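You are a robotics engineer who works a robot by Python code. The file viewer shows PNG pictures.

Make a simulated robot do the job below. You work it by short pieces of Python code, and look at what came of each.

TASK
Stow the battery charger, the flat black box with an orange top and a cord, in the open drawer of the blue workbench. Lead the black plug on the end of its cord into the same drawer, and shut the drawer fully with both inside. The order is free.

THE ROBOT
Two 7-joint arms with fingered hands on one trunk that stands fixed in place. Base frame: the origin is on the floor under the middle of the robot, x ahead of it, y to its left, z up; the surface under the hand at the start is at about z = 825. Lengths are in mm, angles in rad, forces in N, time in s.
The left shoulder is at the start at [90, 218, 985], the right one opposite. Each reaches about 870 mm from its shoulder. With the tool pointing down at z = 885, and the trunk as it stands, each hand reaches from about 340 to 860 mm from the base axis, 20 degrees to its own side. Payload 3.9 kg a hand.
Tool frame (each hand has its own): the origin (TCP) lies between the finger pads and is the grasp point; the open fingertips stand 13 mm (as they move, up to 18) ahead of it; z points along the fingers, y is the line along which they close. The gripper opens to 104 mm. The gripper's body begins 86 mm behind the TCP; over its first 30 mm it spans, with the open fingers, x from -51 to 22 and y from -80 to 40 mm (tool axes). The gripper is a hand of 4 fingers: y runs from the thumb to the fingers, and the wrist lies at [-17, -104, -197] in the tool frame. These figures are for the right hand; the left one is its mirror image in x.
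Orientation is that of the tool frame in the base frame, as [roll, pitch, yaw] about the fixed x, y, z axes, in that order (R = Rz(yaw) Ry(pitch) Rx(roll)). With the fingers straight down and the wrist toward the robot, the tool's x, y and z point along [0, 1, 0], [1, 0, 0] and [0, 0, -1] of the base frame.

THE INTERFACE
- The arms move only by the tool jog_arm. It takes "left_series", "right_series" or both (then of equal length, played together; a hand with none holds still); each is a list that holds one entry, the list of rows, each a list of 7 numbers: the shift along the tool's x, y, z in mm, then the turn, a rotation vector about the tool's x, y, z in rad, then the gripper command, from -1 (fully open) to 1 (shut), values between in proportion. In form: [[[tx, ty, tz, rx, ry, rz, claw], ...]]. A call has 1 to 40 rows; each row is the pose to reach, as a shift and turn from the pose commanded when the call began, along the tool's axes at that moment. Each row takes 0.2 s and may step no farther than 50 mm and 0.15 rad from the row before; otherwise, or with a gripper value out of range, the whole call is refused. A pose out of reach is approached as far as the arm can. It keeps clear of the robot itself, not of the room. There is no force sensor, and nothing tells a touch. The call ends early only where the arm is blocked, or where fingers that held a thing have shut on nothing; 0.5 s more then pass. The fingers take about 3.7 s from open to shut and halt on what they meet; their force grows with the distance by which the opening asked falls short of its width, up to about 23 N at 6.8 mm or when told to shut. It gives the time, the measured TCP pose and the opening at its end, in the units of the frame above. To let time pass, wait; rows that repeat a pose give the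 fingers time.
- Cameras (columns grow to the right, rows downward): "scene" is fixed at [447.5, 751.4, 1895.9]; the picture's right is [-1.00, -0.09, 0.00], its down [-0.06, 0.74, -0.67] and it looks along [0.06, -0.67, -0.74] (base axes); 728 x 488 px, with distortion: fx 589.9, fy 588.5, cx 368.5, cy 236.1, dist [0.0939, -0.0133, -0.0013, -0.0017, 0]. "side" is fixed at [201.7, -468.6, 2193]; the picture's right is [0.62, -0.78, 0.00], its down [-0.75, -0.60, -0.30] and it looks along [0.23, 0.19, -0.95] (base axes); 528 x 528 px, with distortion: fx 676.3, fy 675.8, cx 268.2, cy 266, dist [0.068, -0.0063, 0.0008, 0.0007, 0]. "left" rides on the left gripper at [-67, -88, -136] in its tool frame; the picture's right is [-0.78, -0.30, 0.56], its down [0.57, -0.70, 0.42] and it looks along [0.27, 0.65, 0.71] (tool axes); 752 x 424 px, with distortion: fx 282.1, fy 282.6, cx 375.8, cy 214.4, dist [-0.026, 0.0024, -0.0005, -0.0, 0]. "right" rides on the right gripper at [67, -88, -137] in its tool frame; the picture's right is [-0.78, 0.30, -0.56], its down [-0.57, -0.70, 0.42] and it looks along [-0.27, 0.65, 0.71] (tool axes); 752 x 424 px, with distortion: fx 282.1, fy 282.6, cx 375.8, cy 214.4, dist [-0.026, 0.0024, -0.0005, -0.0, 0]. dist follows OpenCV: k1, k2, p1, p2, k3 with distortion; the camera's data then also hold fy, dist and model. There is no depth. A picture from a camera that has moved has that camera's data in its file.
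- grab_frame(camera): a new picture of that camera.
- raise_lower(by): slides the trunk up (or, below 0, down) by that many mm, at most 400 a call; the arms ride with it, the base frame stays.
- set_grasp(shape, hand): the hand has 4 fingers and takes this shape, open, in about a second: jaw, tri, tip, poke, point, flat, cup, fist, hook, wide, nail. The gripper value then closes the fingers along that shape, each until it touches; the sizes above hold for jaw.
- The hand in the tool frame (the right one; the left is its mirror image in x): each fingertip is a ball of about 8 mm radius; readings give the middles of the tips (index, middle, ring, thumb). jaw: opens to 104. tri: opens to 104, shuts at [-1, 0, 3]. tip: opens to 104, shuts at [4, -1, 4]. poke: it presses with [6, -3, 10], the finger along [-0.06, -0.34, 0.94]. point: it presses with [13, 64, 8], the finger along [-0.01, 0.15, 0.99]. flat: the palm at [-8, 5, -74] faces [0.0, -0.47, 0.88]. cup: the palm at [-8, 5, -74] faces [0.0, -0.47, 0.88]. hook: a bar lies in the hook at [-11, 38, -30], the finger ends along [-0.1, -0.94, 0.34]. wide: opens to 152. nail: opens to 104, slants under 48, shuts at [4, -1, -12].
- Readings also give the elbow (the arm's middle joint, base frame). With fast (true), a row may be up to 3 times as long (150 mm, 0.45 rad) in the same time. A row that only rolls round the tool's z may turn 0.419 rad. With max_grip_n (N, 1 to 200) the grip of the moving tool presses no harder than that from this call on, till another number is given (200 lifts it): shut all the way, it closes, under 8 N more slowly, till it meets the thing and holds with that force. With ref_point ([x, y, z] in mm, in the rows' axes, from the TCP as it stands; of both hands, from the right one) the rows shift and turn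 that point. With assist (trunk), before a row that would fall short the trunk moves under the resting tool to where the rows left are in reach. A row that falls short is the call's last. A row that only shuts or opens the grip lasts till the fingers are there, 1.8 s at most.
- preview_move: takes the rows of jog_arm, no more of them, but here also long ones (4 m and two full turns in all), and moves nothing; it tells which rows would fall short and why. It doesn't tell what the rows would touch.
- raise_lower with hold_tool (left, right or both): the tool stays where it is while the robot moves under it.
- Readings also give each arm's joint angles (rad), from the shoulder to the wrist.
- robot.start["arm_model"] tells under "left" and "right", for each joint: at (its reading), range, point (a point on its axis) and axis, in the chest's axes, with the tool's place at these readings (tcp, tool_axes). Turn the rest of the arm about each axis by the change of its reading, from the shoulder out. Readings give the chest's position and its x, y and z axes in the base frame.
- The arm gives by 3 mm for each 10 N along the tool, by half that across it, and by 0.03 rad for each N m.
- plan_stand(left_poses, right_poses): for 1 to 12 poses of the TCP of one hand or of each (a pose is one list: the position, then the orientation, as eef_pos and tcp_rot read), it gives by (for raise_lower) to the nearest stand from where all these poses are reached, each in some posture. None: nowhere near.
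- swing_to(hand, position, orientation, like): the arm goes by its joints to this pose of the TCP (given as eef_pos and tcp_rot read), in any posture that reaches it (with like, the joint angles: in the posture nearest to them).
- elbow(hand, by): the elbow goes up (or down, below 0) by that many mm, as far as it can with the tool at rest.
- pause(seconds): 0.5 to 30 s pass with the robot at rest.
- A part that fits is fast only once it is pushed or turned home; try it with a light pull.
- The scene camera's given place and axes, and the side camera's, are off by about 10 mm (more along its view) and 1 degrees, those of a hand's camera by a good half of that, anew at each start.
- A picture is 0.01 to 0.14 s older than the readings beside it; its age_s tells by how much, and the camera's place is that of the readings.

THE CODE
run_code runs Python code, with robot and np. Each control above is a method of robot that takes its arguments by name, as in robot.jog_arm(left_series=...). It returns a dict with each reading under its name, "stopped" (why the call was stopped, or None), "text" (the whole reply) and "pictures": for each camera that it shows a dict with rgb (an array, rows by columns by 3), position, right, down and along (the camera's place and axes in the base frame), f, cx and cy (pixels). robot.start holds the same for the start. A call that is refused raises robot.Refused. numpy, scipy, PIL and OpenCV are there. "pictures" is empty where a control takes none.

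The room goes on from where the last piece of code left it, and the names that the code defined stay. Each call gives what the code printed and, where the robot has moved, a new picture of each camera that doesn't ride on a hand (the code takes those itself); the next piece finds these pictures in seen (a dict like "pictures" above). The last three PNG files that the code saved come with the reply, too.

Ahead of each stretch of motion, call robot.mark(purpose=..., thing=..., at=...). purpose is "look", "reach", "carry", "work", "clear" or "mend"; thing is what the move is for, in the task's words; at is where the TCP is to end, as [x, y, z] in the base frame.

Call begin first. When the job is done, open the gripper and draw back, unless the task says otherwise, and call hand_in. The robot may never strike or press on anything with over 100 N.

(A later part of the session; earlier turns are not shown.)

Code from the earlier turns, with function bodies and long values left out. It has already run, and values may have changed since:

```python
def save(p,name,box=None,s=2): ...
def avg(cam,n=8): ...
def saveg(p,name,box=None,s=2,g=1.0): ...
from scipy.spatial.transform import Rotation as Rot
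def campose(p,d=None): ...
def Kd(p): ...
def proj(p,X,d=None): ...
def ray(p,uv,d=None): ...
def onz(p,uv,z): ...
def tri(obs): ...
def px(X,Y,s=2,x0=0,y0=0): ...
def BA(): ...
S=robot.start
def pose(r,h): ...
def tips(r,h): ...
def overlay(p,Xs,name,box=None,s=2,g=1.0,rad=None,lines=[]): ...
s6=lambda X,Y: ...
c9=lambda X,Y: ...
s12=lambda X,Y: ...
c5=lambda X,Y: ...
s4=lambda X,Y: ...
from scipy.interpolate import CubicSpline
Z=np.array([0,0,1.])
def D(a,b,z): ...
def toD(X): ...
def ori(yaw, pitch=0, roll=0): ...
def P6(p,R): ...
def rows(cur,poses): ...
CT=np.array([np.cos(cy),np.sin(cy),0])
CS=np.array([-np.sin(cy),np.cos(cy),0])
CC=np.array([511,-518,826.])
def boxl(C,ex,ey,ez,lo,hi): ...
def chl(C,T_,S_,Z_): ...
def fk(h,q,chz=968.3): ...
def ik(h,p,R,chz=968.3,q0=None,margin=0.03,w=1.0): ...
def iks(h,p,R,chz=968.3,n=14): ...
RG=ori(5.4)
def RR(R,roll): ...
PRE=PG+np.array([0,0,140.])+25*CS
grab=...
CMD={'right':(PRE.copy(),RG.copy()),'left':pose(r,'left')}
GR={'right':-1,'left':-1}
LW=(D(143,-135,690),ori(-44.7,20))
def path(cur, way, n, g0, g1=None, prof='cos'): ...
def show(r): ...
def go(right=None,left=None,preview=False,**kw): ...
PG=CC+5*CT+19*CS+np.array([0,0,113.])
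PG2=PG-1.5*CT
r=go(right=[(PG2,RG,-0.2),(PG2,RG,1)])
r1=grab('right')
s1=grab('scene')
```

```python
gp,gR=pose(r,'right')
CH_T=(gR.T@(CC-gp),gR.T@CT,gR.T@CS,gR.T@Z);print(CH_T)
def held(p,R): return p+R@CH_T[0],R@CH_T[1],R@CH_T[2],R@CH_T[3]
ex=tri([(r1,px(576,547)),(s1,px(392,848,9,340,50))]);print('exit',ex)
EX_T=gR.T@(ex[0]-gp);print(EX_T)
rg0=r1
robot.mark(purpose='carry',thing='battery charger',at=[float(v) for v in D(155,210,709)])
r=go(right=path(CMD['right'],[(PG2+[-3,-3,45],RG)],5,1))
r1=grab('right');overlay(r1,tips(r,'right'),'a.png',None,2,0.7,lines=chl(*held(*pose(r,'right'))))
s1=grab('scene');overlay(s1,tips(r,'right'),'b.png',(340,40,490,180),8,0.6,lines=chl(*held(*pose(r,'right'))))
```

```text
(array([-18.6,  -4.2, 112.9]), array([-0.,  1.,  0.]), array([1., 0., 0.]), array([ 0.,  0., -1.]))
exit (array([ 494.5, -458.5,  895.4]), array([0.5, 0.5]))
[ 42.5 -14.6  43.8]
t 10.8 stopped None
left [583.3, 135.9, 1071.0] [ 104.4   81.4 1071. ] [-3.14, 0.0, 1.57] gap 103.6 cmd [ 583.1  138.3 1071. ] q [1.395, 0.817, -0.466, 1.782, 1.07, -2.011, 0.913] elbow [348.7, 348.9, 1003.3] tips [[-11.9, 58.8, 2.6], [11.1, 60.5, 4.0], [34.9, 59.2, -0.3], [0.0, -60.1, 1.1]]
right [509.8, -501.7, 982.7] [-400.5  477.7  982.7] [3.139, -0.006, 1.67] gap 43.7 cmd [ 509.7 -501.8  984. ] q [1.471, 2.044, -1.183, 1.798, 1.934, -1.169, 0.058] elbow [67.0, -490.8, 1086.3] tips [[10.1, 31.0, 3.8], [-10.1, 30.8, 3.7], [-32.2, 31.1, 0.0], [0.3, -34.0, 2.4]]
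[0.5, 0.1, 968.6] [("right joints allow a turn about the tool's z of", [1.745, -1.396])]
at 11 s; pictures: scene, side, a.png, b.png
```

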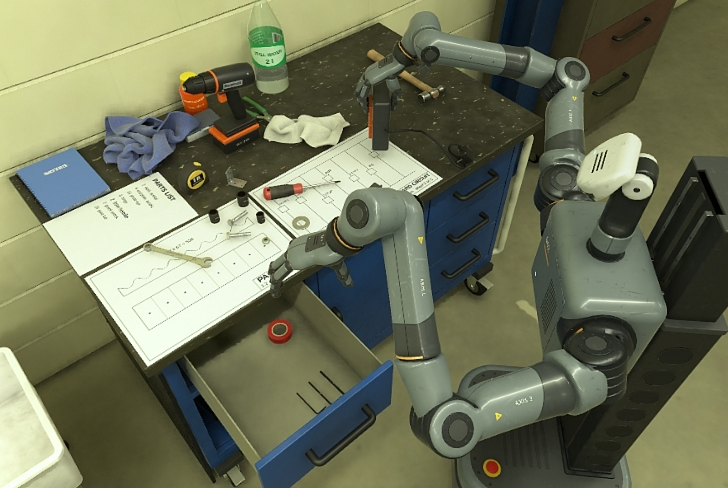

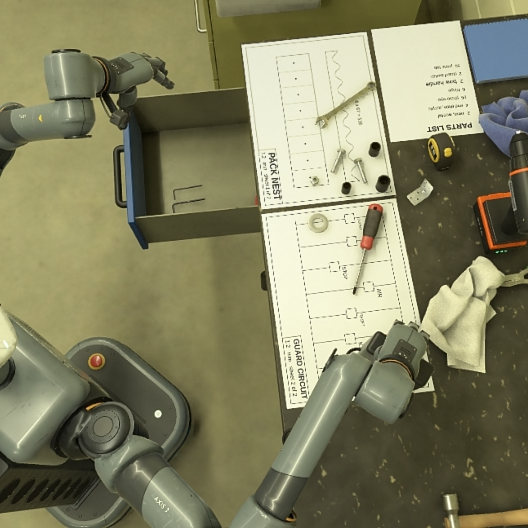

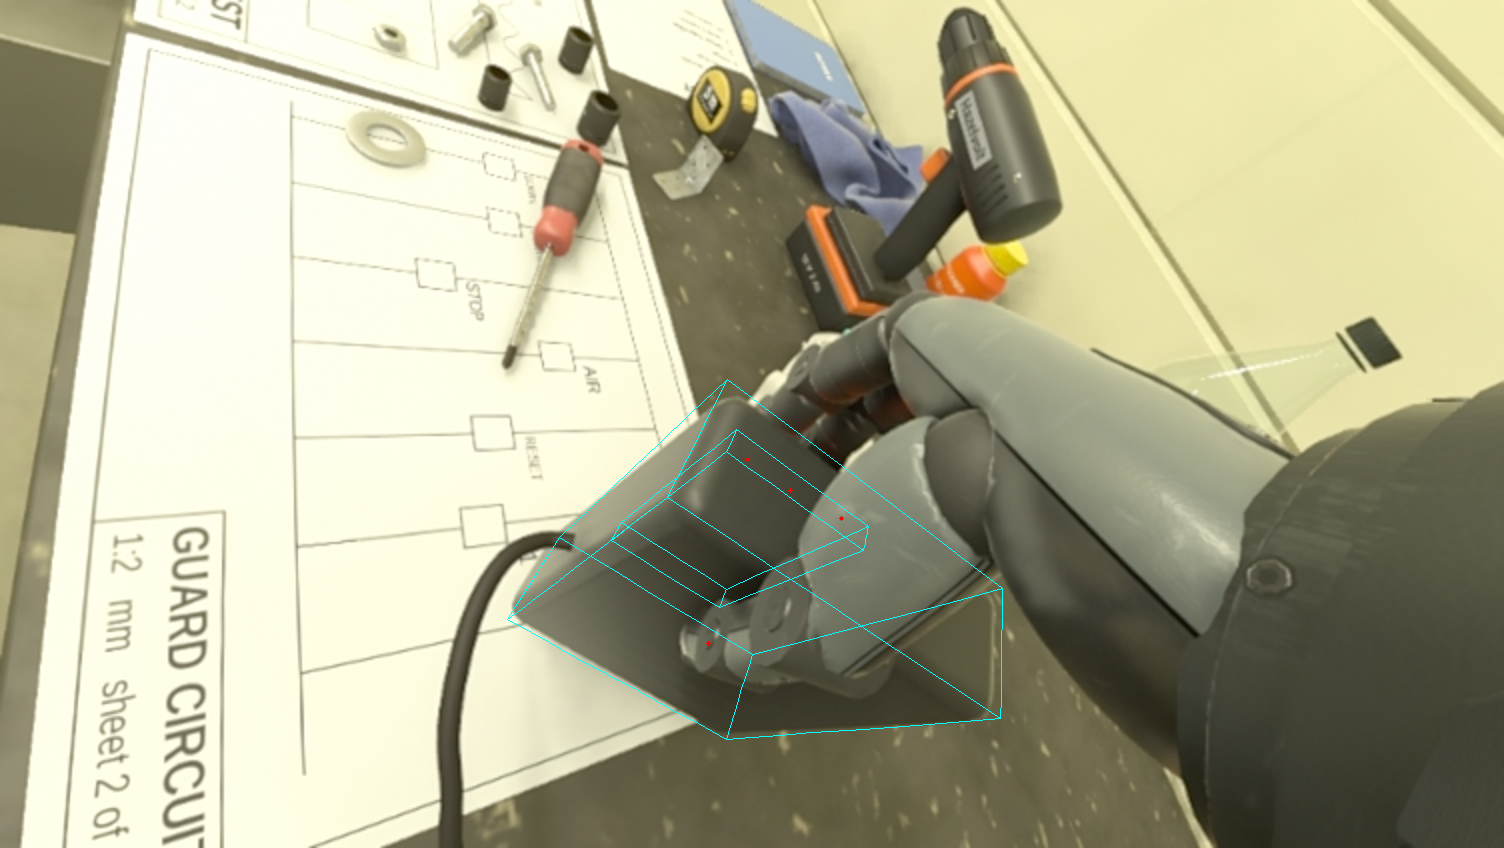

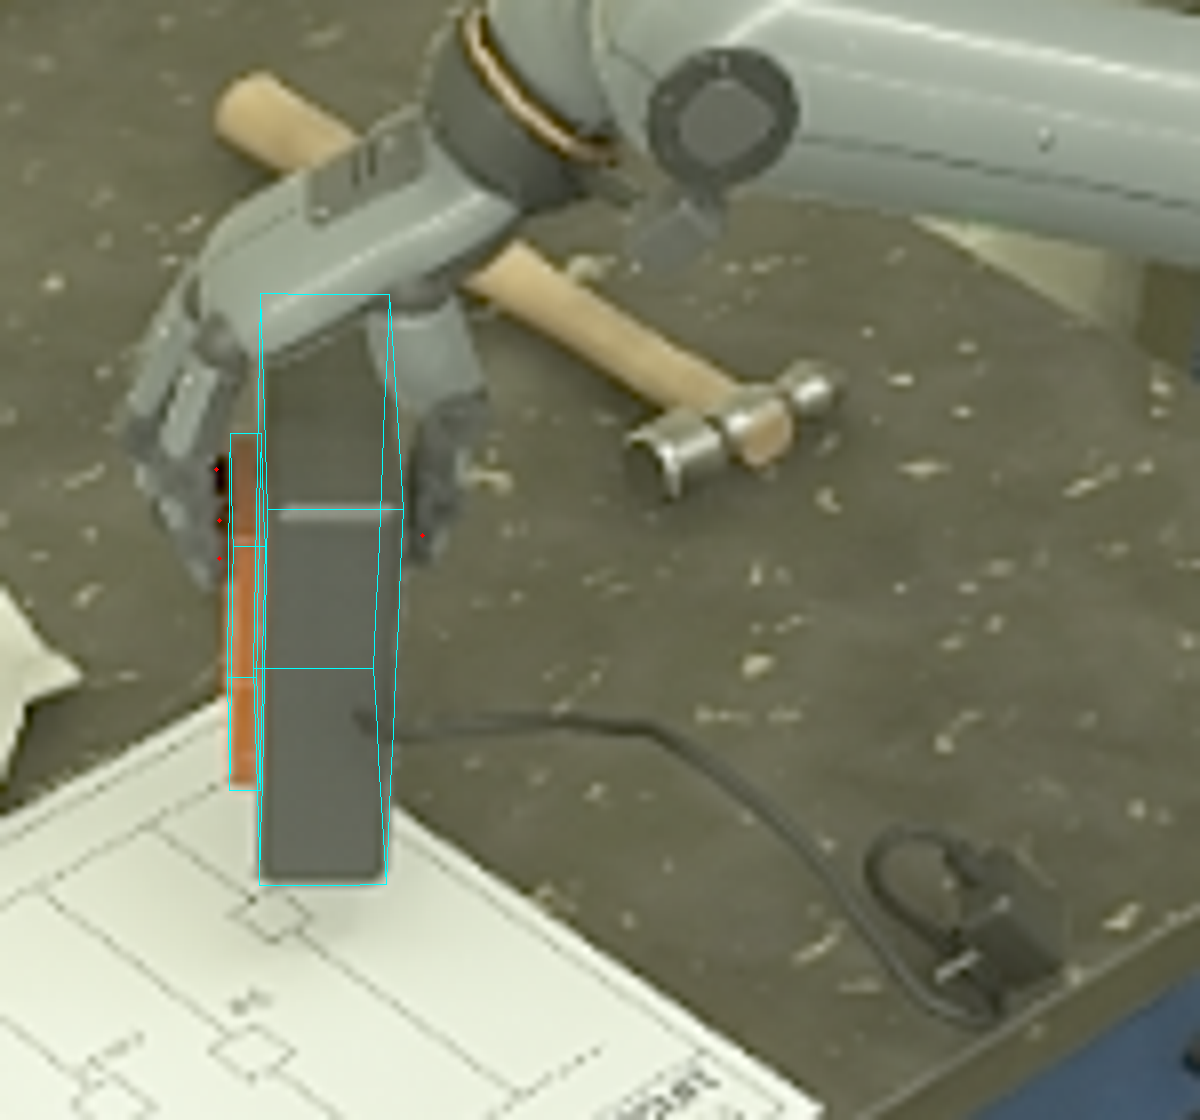

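```python
LW=(D(135,-165,700),ori(-44.7,20))
n=28
Rp=path(CMD['right'],[(np.array([478,-545,1150.]),ori(2,10)),(np.array([385,-605,1365.]),ori(-8,38))],n,1)
Lp=path(CMD['left'],[(D(130,-110,930),ori(-30,15)),LW],n,-1)
print(np.array([toD(p[0]) for p in Lp[::3]]))
if go(right=Rp,left=Lp,preview=True):
    robot.mark(purpose='carry',thing='battery charger with its cord and plug',at=[float(v) for v in D(155,210,709)])
    r=go(right=Rp,left=Lp)
    r1=grab('right');overlay(r1,tips(r,'right'),'a.png',None,2,0.7,lines=chl(*held(*pose(r,'right'))))
    s1=grab('scene',2);overlay(s1,[],'b.png',(330,0,550,200),5,0.6)
    d1=grab('side',2);overlay(d1,[],'c.png',(250,300,528,528),4,0.6)
```

```text
[[ 106.1   78.2 1070.3]
 [ 108.7   58.  1059.7]
 [ 114.1   16.3 1037.2]
 [ 121.1  -38.5 1002.5]
 [ 127.9  -92.5  953.7]
 [ 132.3 -130.4  889.4]
 [ 134.2 -150.2  818.5]
 [ 134.8 -159.3  756.2]
 [ 135.  -163.6  714.5]
 [ 135.  -165.   700. ]]
['every row is in reach']
t 16.9 stopped None
left [428.9, 329.1, 700.2] [ 133.1 -164.2  700.2] [2.795, 0.0, 0.795] gap 103.6 cmd [429.7 331.  700. ] q [-0.382, 0.644, 0.44, 2.29, 1.468, -1.229, -0.688] elbow [-12.8, 403.2, 753.5] tips [[-11.9, 58.8, 2.6], [11.1, 60.5, 4.0], [34.9, 59.2, -0.3], [0.0, -60.1, 1.1]]
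right [385.5, -605.1, 1363.3] [-561.5  462.1 1363.3] [2.483, 0.001, 1.435] gap 43.3 cmd [ 385. -605. 1365.] q [2.119, 1.721, -0.689, 1.075, 1.365, -1.644, -0.08] elbow [127.3, -469.4, 1130.7] tips [[10.1, 31.0, 3.8], [-10.1, 30.8, 3.7], [-32.2, 31.1, 0.0], [0.4, -34.1, 2.9]]
[0.5, 0.1, 968.6] [("left joints allow a turn about the tool's z of", [2.967, -0.873]), ("right joints allow a turn about the tool's z of", [1.396, -0.349])]
at 20 s; pictures: scene, side, a.png, b.png, c.png
```

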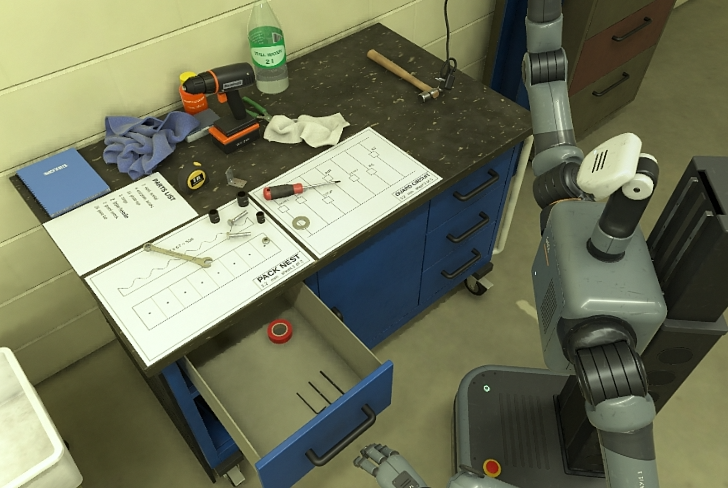

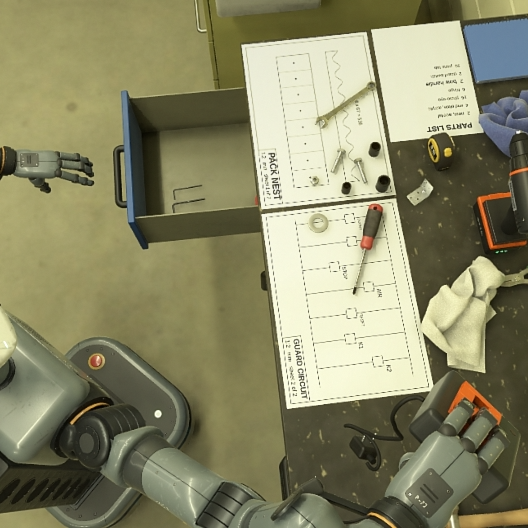

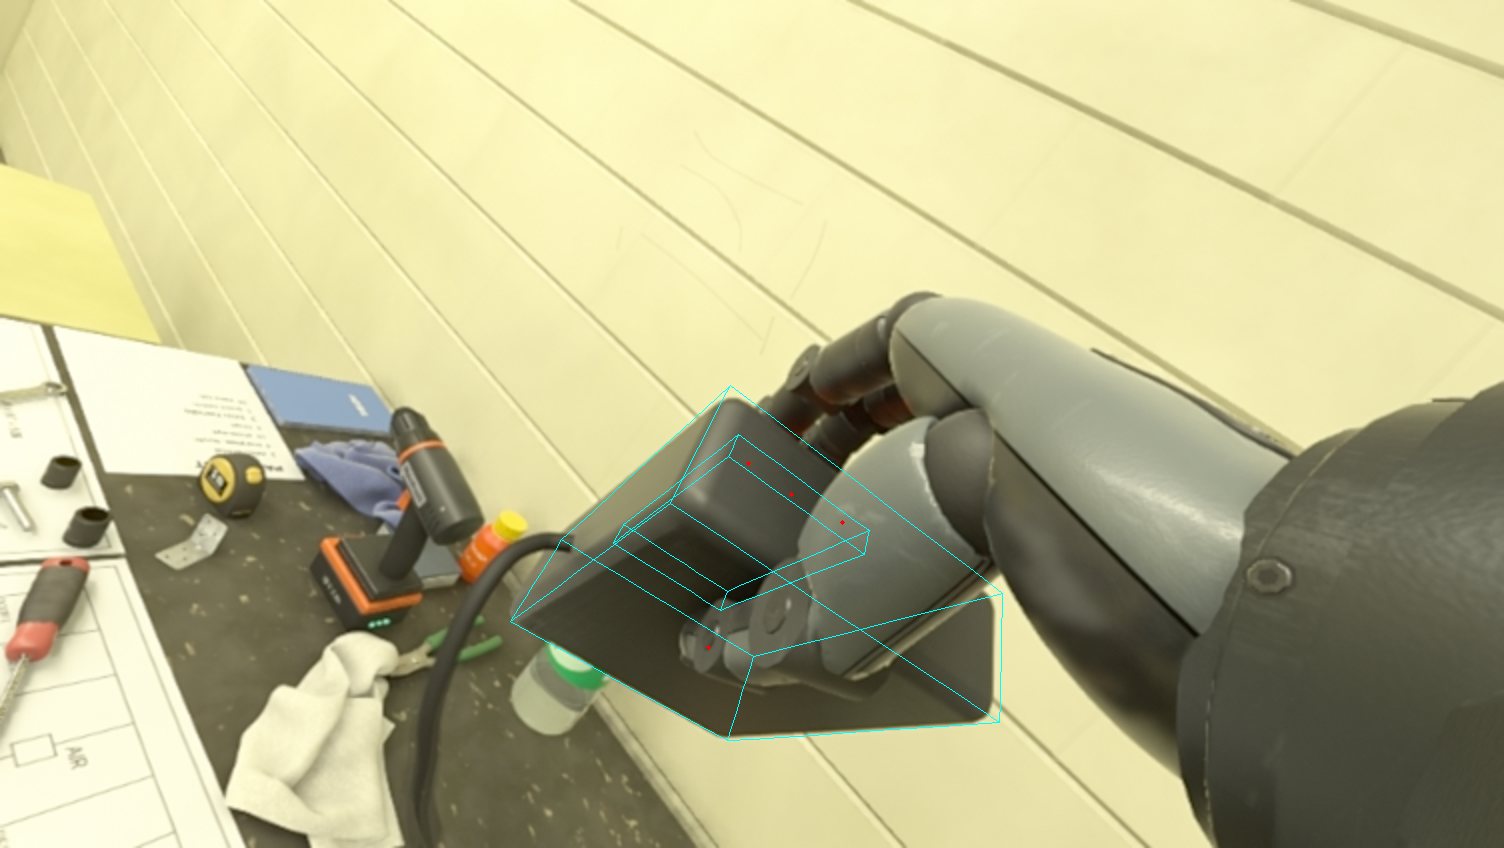

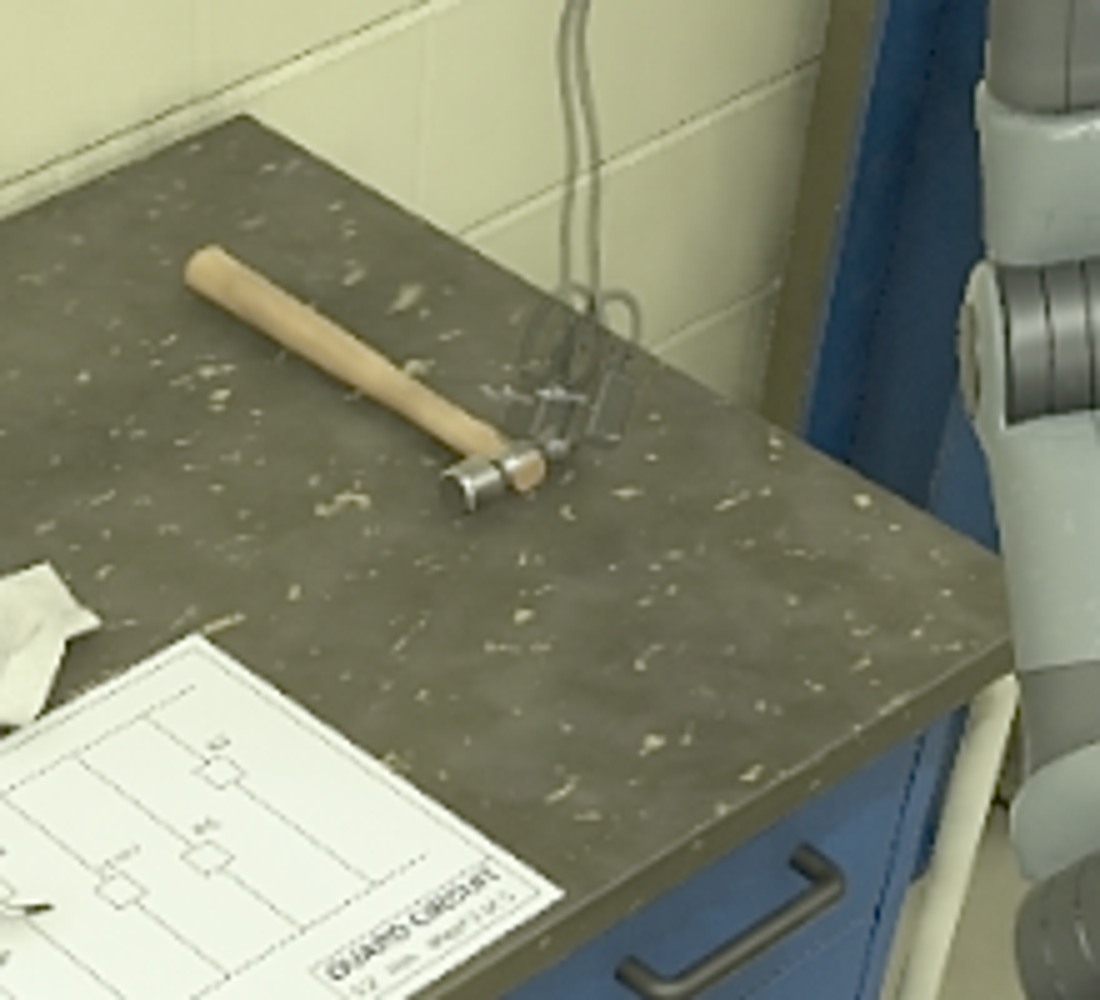

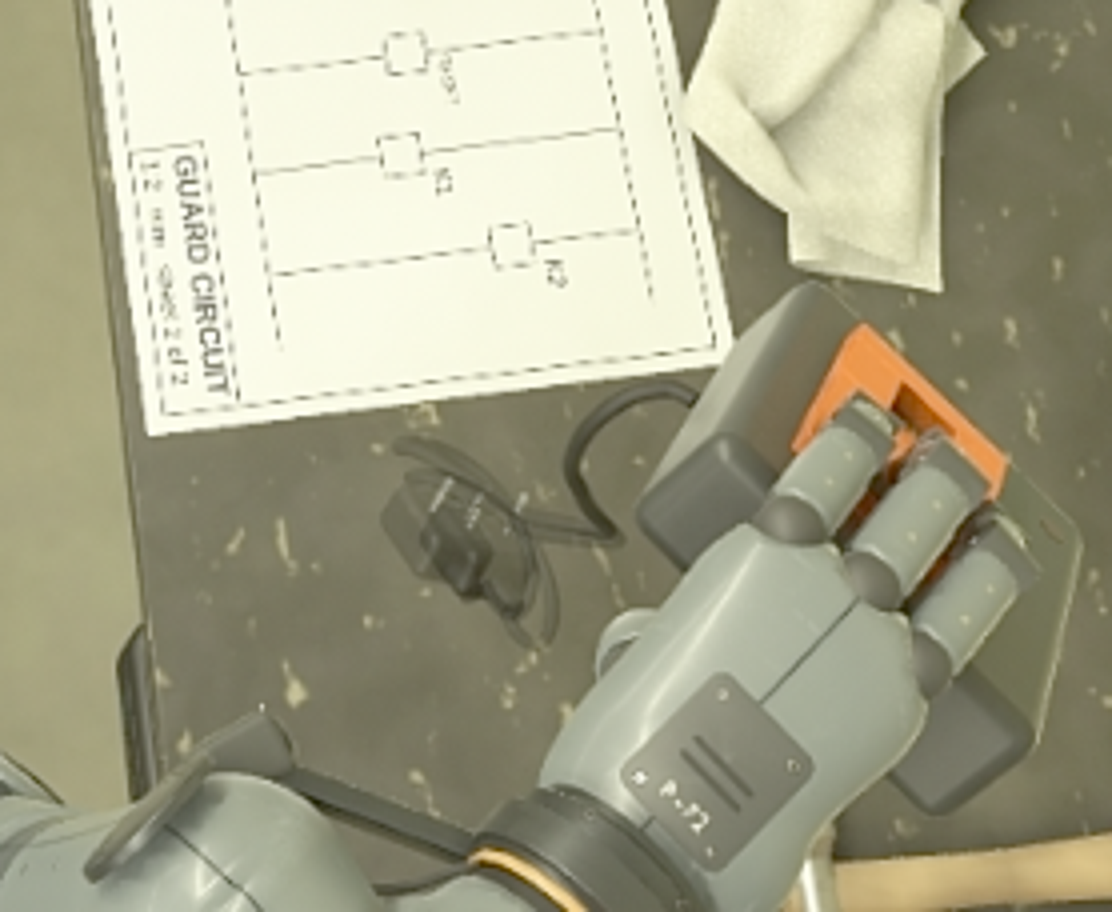

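```python
pl=tri([(s1,px(570,395,5,330,0)),(d1,px(462,535,4,250,300))]);print('plug',pl,pl[0]-CMD['right'][0])
off=Rot.from_euler('z',8,degrees=True).apply(pl[0]-CMD['right'][0]);off[2]=0
assert np.linalg.norm(off-[-20,55,0])<40
tg=D(235,95,1175)-off;print(tg,toD(tg))
Rp=path(CMD['right'],[(np.array([545,-240,1315.]),ori(-4,40)),(tg,ori(0,38))],30,1,prof='mj')
if go(right=Rp,preview=True):
    robot.mark(purpose='carry',thing='black plug on the end of the cord, into the drawer',at=[float(v) for v in D(250,75,945)-off])
    r=go(right=Rp)
    s1=grab('scene',1);d1=grab('side',1);l1=grab('left',1)
    overlay(s1,[D(235,95,850)],'a.png',(120,170,420,488),4,0.7)
    overlay(d1,[D(235,95,850)],'b.png',(60,0,320,260),4,0.7)
    overlay(l1,[D(235,95,850)],'c.png',None,2,0.7)
```

```text
plug (array([ 356.4, -548.4, 1042. ]), array([5.1, 5.1])) [ -28.6   56.6 -323. ]
[ 721.   167.2 1175. ] [ 223.5  157.3 1175. ]
['every row is in reach']
Traceback (most recent call last):
  File "code18", line 9, in <module>
    r=go(right=Rp)
  File "code14", line 23, in go
    r=robot.jog_arm(**a,**kw)
Refused: row 13 steps farther than a row can; nothing moved
at 23 s; pictures: scene, side
```

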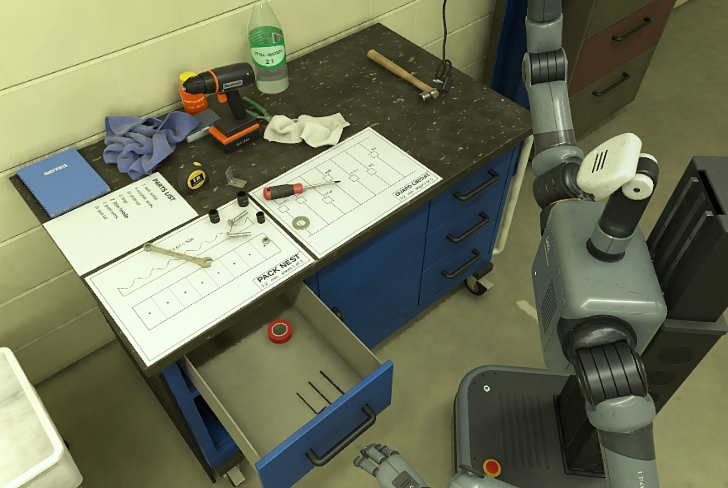

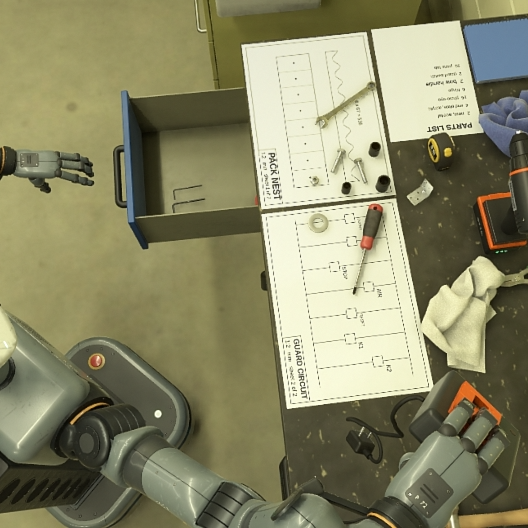

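```python
Rp=path(CMD['right'],[(np.array([545,-240,1315.]),ori(-4,40)),(tg,ori(0,38))],35,1,prof='mj')
r=go(right=Rp)
s1=grab('scene',1);d1=grab('side',1);l1=grab('left',1)
overlay(s1,[D(235,95,850)],'a.png',(120,170,420,488),3,0.7)
overlay(d1,[D(235,95,850)],'b.png',(60,0,320,260),3,0.7)
overlay(l1,[D(235,95,850)],'c.png',None,1.5,0.7)
```

```text
t 31.5 stopped None
left [430.1, 329.6, 699.5] [ 134.3 -163.7  699.5] [2.795, 0.001, 0.794] gap 103.6 cmd [429.7 331.  700. ] q [-0.382, 0.646, 0.44, 2.29, 1.468, -1.229, -0.686] elbow [-12.0, 404.5, 755.2] tips [[-11.9, 58.8, 2.6], [11.1, 60.5, 4.0], [34.9, 59.2, -0.3], [0.0, -60.1, 1.1]]
right [719.7, 168.3, 1174.7] [ 223.3  155.6 1174.7] [2.481, 0.001, 1.574] gap 43.0 cmd [ 721.   167.2 1175. ] q [2.094, 0.183, -1.299, 0.796, 0.803, -1.197, 1.206] elbow [332.1, -111.0, 1122.3] tips [[10.1, 31.0, 3.8], [-10.1, 30.8, 3.7], [-31.7, 31.3, 1.0], [0.4, -34.1, 2.9]]
[1.5, 0.7, 968.8] [("right joints allow a turn about the tool's z of", [0.175, -1.047])]
at 32 s; pictures: scene, side, a.png, b.png, c.png
```

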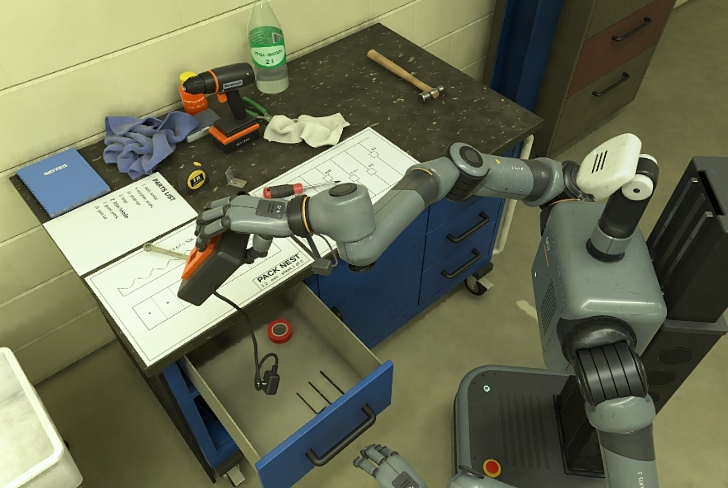

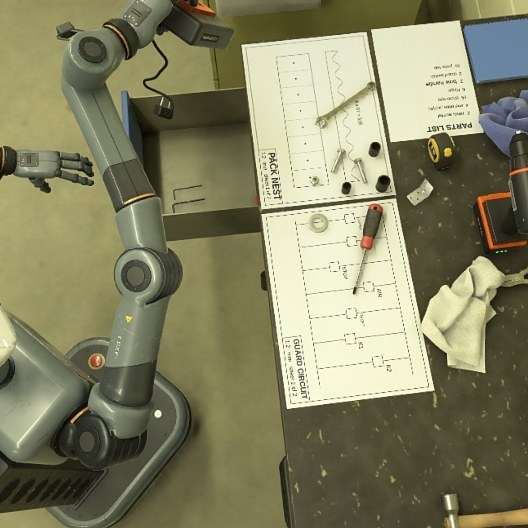

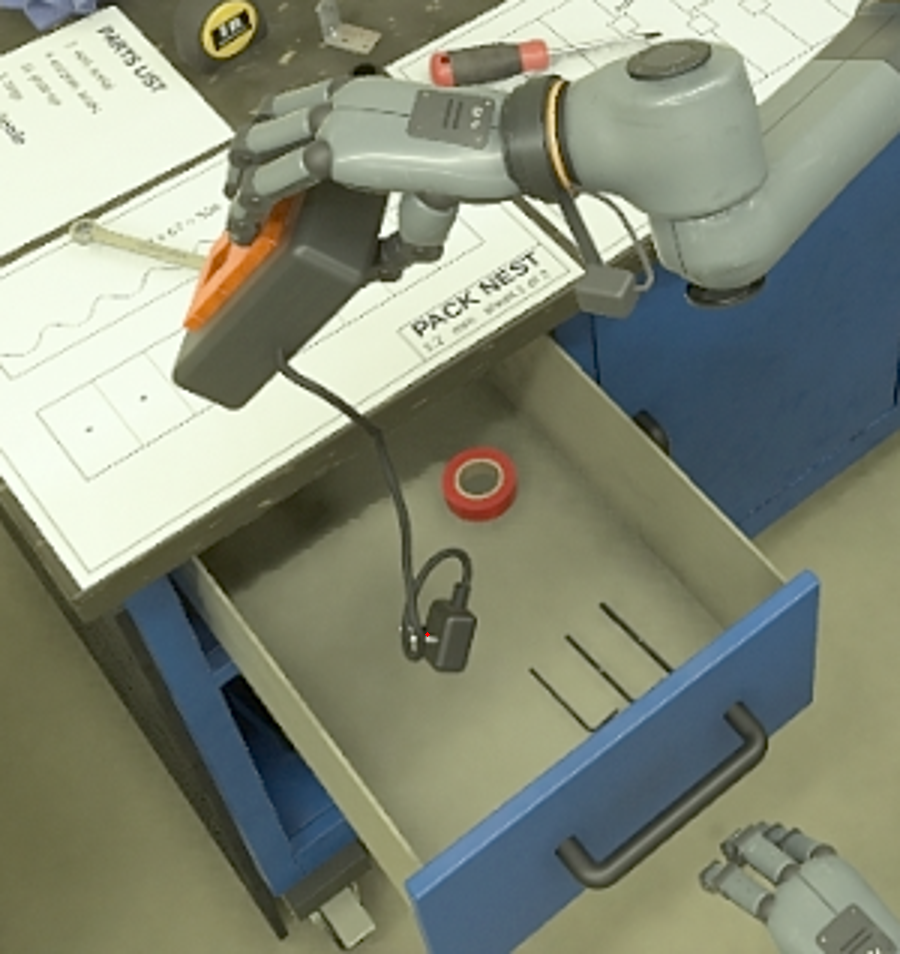

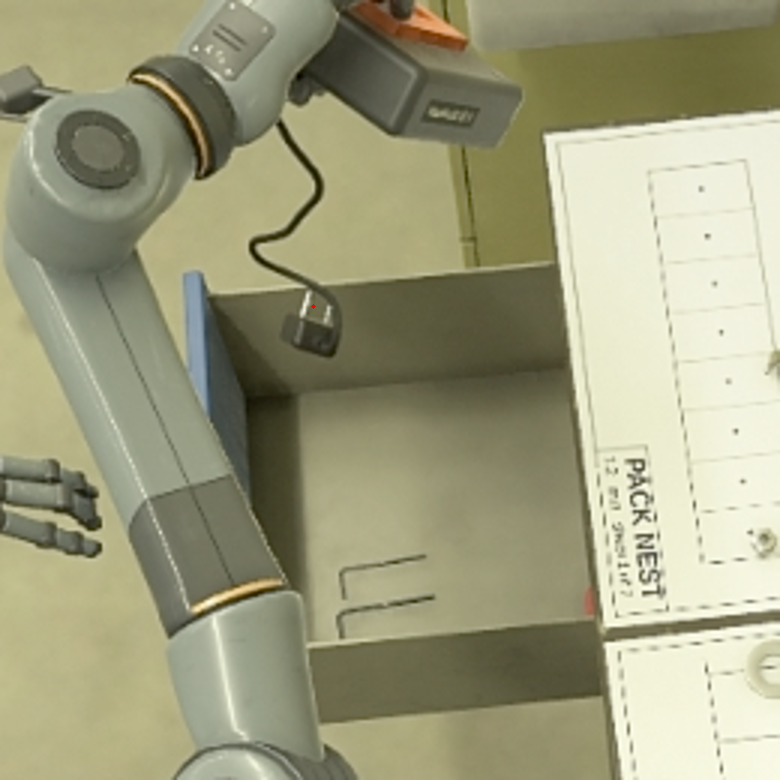

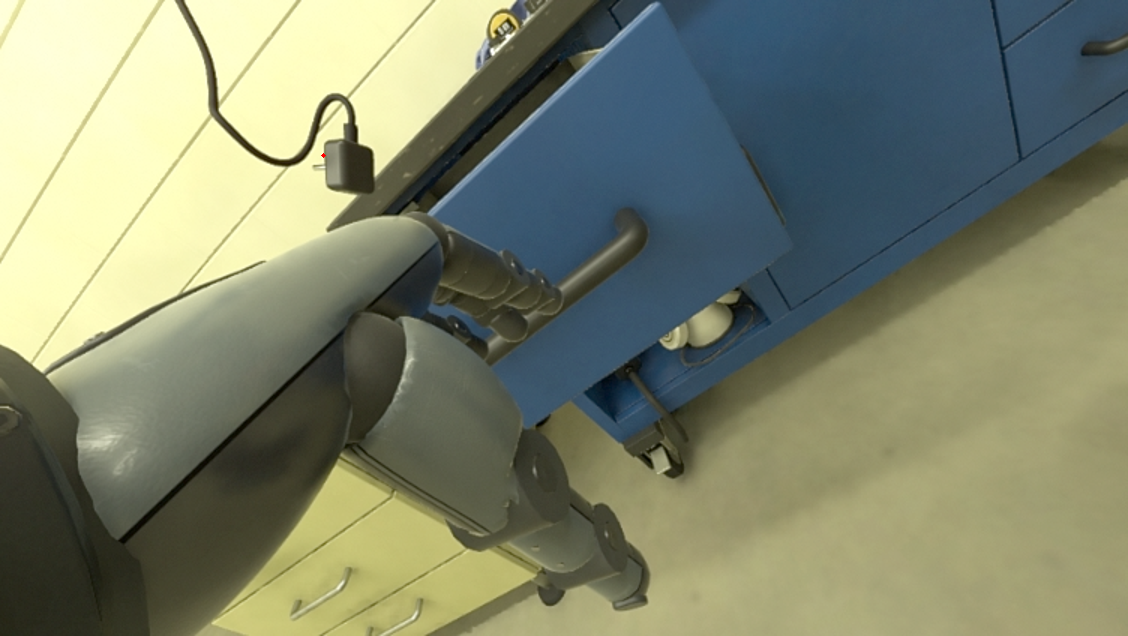

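```python
pl=tri([(s1,px(450,636,3,120,170)),(d1,px(308,334,3,60,0)),(l1,px(349,166,1.5))]);print('plug',toD(pl[0]),pl[1])
Rp=path(CMD['right'],[(D(252,147,945),ori(0,32))],16,1)
if go(right=Rp,preview=True):
    r=go(right=Rp)
    s1=grab('scene',1);d1=grab('side',1);r1=grab('right',1)
    overlay(s1,[],'a.png',(120,200,420,488),4,0.7)
    overlay(d1,[],'b.png',(60,0,320,260),4,0.7)
    overlay(r1,[],'c.png',None,1.5,0.7,lines=chl(*held(*pose(r,'right'))))
```

```text
plug [222.4  89.9 832.2] [2.9 2.  2. ]
['every row is in reach']
t 35.6 stopped None
left [430.1, 329.7, 699.5] [ 134.4 -163.8  699.5] [2.795, 0.001, 0.794] gap 103.6 cmd [429.7 331.  700. ] q [-0.382, 0.644, 0.438, 2.29, 1.468, -1.229, -0.688] elbow [-12.0, 404.5, 755.2] tips [[-11.9, 58.8, 2.6], [11.1, 60.5, 4.0], [34.9, 59.2, -0.3], [0.0, -60.1, 1.1]]
right [732.1, 197.2, 944.0] [252.6 144.1 944. ] [2.582, -0.002, 1.574] gap 42.6 cmd [733.7 194.7 945. ] q [1.785, 0.136, -1.475, 0.998, 0.609, -1.171, 1.543] elbow [364.5, -125.0, 1030.0] tips [[10.1, 31.0, 3.8], [-10.1, 30.8, 3.7], [-31.7, 31.3, 1.0], [0.4, -34.1, 2.9]]
[1.5, 0.8, 969.1] [("right joints allow a turn about the tool's z of", [0.349, -1.047])]
at 36 s; pictures: scene, side, a.png, b.png, c.png
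```

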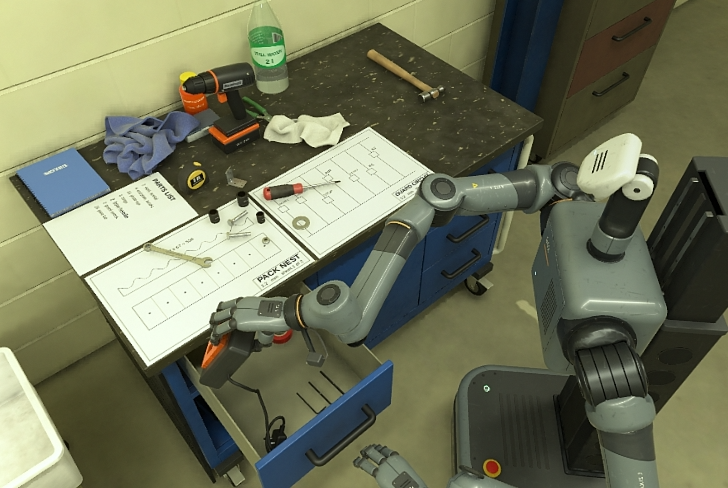

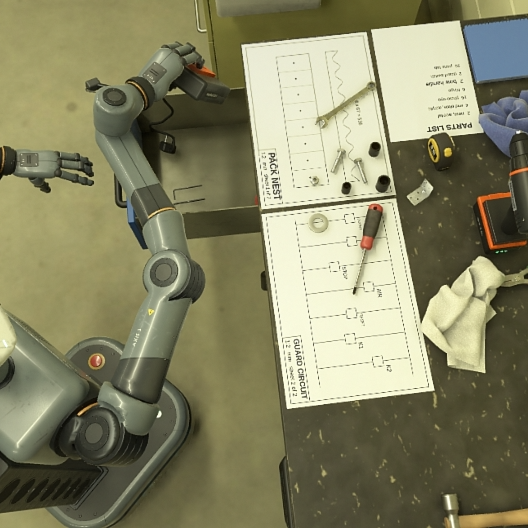

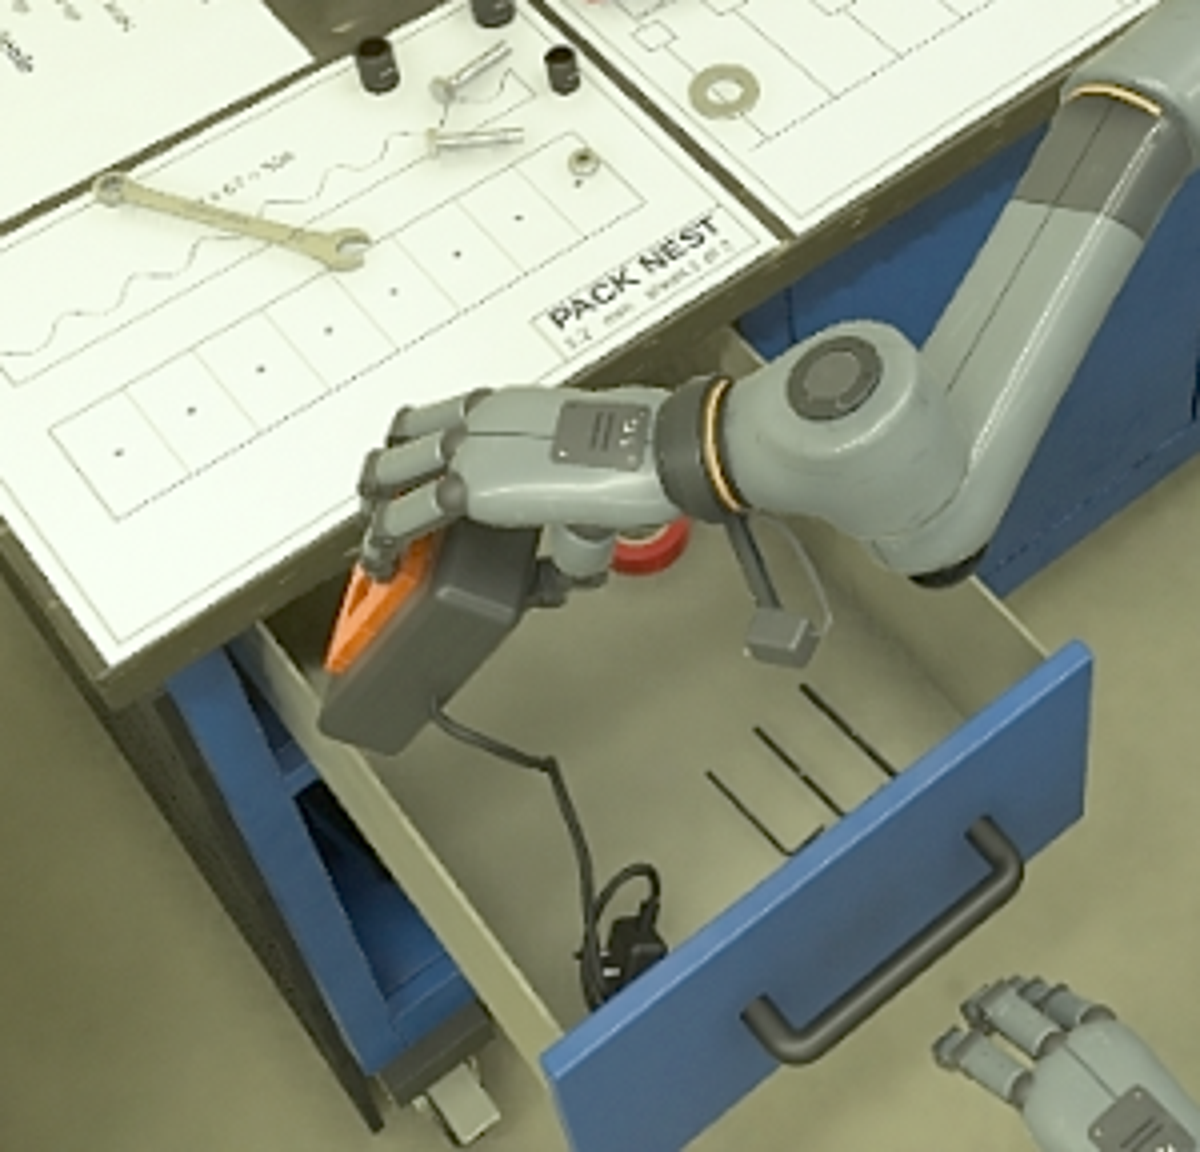

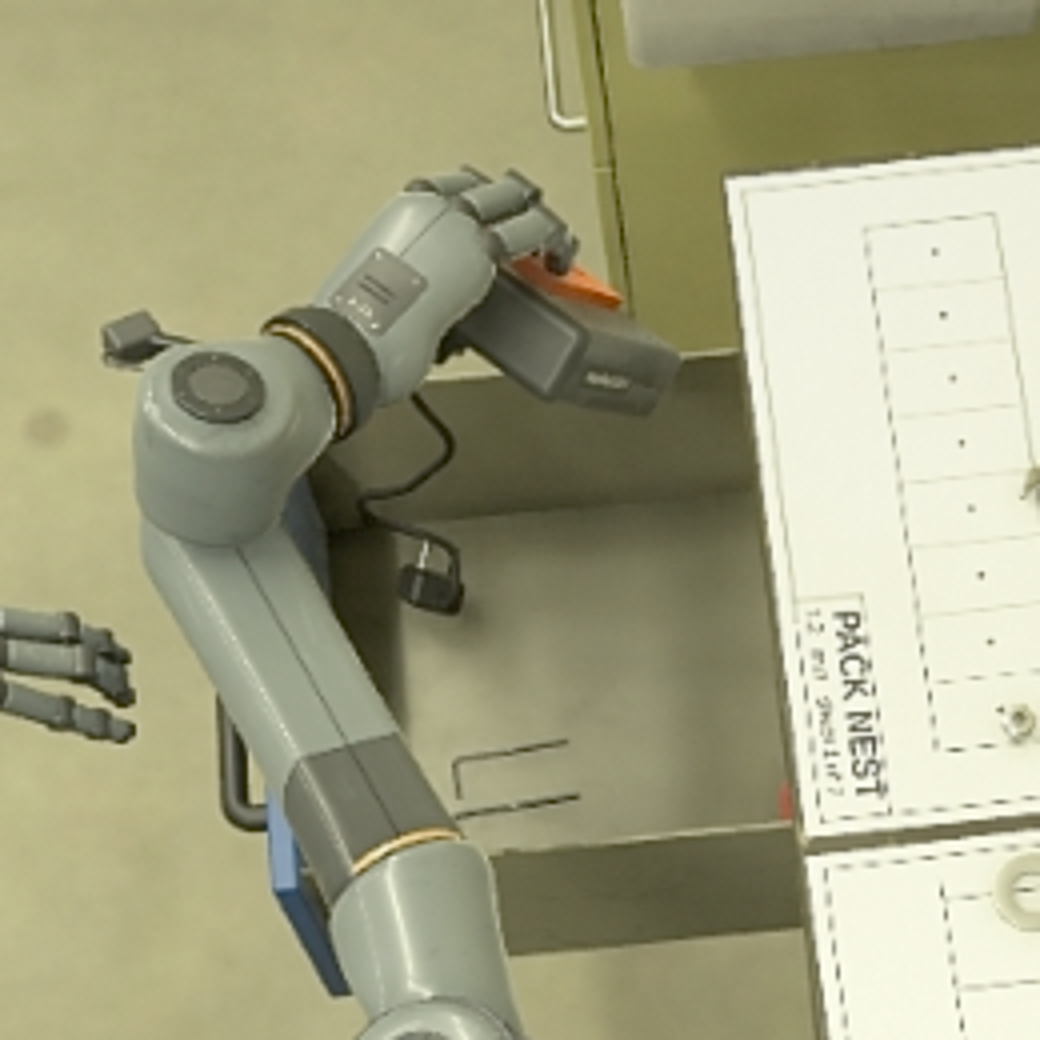

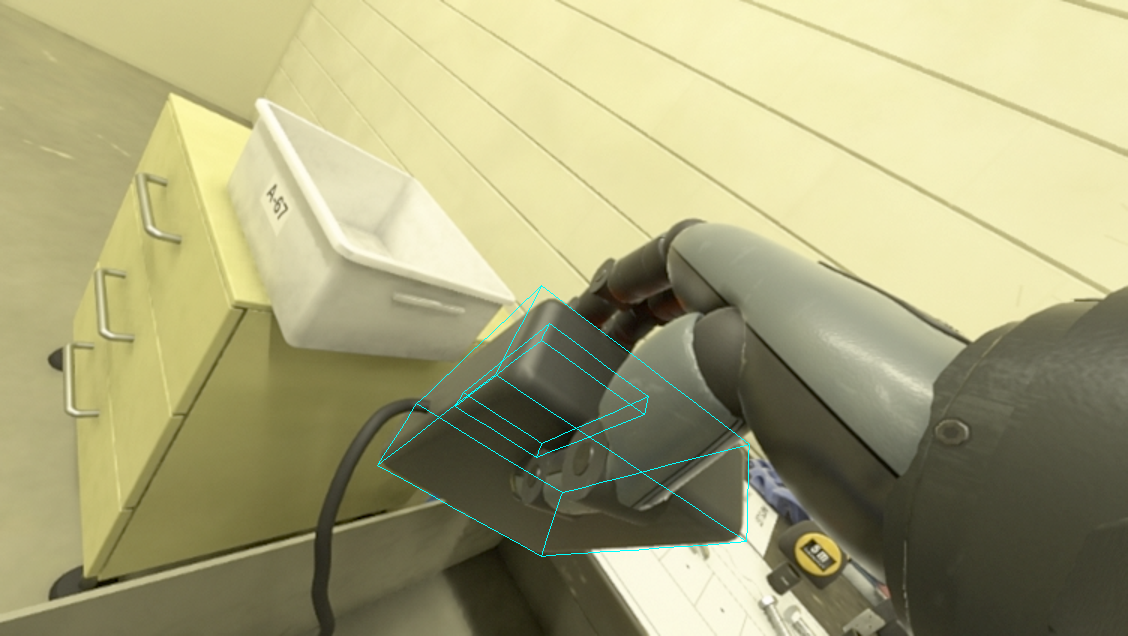

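```python
pl=tri([(s1,px(637,957,4,120,200)),(d1,px(430,588,4,60,0))]);print('plug',toD(pl[0]),pl[1])
def foot(p,R):
    C,T_,S_,Z_=held(p,R);return np.array([toD(C+T_*t+S_*s) for t,s in[(-21,-58),(21,-58),(21,58),(-21,58)]])
for yaw in (-45,-30,-15,0,20):
    for a in (200,185,170,155,140,125,110):
        fin=D(a,205,707)
        Rp=path(CMD['right'],[(D(a+25,185,820),ori(yaw*.75,8)),(fin,ori(yaw))],10,1)
        t=robot.preview_move(right_series=[rows(CMD['right'],Rp)])['text']
        if 'every row' in t:
            print(yaw,a,foot(fin,ori(yaw))[:,:2].round().tolist(),toD(fin+ori(yaw)@EX_T));break
        last=t.split('\n')[0]
print(last)
```

```text
plug [239.4  70.7 630.7] [0.8 0.8]
-45 140 [[64.0, 179.0], [63.0, 221.0], [179.0, 222.0], [180.0, 180.0]] [182.6 190.6 663.2]
-30 170 [[90.0, 200.0], [100.0, 240.0], [212.0, 212.0], [202.0, 171.0]] [207.4 180.1 663.2]
-15 185 [[106.0, 221.0], [127.0, 257.0], [228.0, 200.0], [207.0, 164.0]] [214.6 171.2 663.2]
0 200 [[128.0, 241.0], [157.0, 271.0], [240.0, 190.0], [211.0, 160.0]] [219.9 164.7 663.2]
20 200 [[144.0, 263.0], [182.0, 281.0], [232.0, 177.0], [194.0, 159.0]] [204.9 160.3 663.2]
right hand would fall short: row 7, 8, 9, 10 (row 7: the arm would meet the robot's body; short by 29.0 mm and 0.035 rad; the last pose is in reach with the trunk moved by -50.0 mm; with assist the robot looks for a place from which the rows are in reach)
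at 36 s; pictures: scene, side
```

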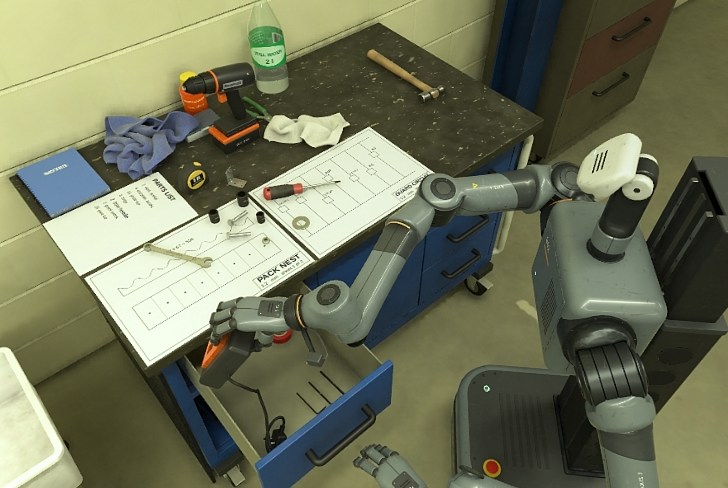

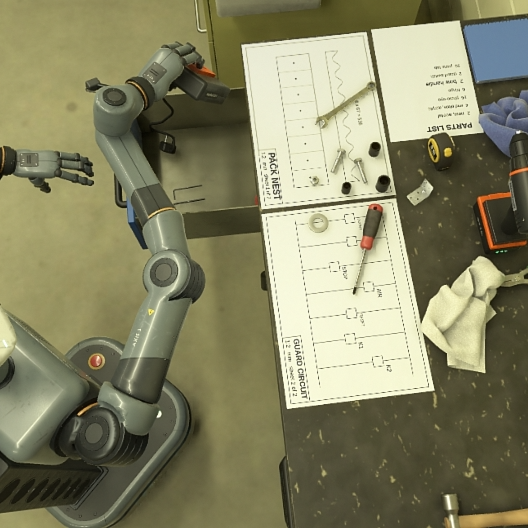

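```python
Rp=path(CMD['right'],[(D(205,178,880),ori(-12,13)),(D(178,195,790),ori(-20,0))],14,1)
print(np.array([np.r_[foot(p,R)[:,0].max(),foot(p,R)[:,1].max(),foot(p,R)[:,2].min()] for p,R,g in Rp]))
if go(right=Rp,preview=True):
    robot.mark(purpose='carry',thing='battery charger',at=[float(v) for v in D(172,212,708)])
    r=go(right=Rp)
    s1=grab('scene',1);d1=grab('side',1);r1=grab('right',1)
    overlay(s1,[],'a.png',(160,260,400,488),5,0.7)
    overlay(d1,[],'b.png',(90,50,300,260),5,0.7)
    overlay(r1,[],'c.png',None,2,0.7,lines=chl(*held(*pose(r,'right'))))
```

```text
[[330.3 253.6 834. ]
 [324.3 254.3 828.3]
 [314.7 255.2 819.3]
 [302.2 255.9 807.7]
 [287.7 256.1 794.1]
 [272.8 255.5 778.9]
 [259.2 254.1 761.9]
 [247.9 252.1 744.1]
 [239.1 249.7 726.3]
 [232.4 247.3 710. ]
 [227.3 245.1 696.1]
 [223.7 243.5 685.6]
 [221.5 242.4 679.1]
 [220.8 242.1 676.8]]
['every row is in reach']
t 38.9 stopped None
left [430.0, 329.5, 699.6] [ 134.1 -163.7  699.6] [2.795, 0.001, 0.794] gap 103.6 cmd [429.7 331.  700. ] q [-0.384, 0.642, 0.435, 2.286, 1.466, -1.225, -0.691] elbow [-11.4, 403.2, 755.2] tips [[-11.9, 58.8, 2.6], [11.1, 60.5, 4.0], [34.9, 59.2, -0.3], [0.0, -60.1, 1.1]]
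right [715.2, 106.8, 789.3] [176.5 195.7 789.3] [-3.14, 0.0, 1.223] gap 42.6 cmd [715.8 108.4 790. ] q [1.597, 0.082, -1.347, 0.812, 0.949, -1.389, 1.464] elbow [365.9, -125.6, 976.4] tips [[9.9, 29.9, 4.6], [-11.0, 30.8, 5.2], [-31.9, 32.0, 0.2], [0.8, -33.1, 3.2]]
[-0.0, 0.2, 970.6] [("right joints allow a turn about the tool's z of", [0.175, -1.571])]
at 39 s; pictures: scene, side, a.png, b.png, c.png
```

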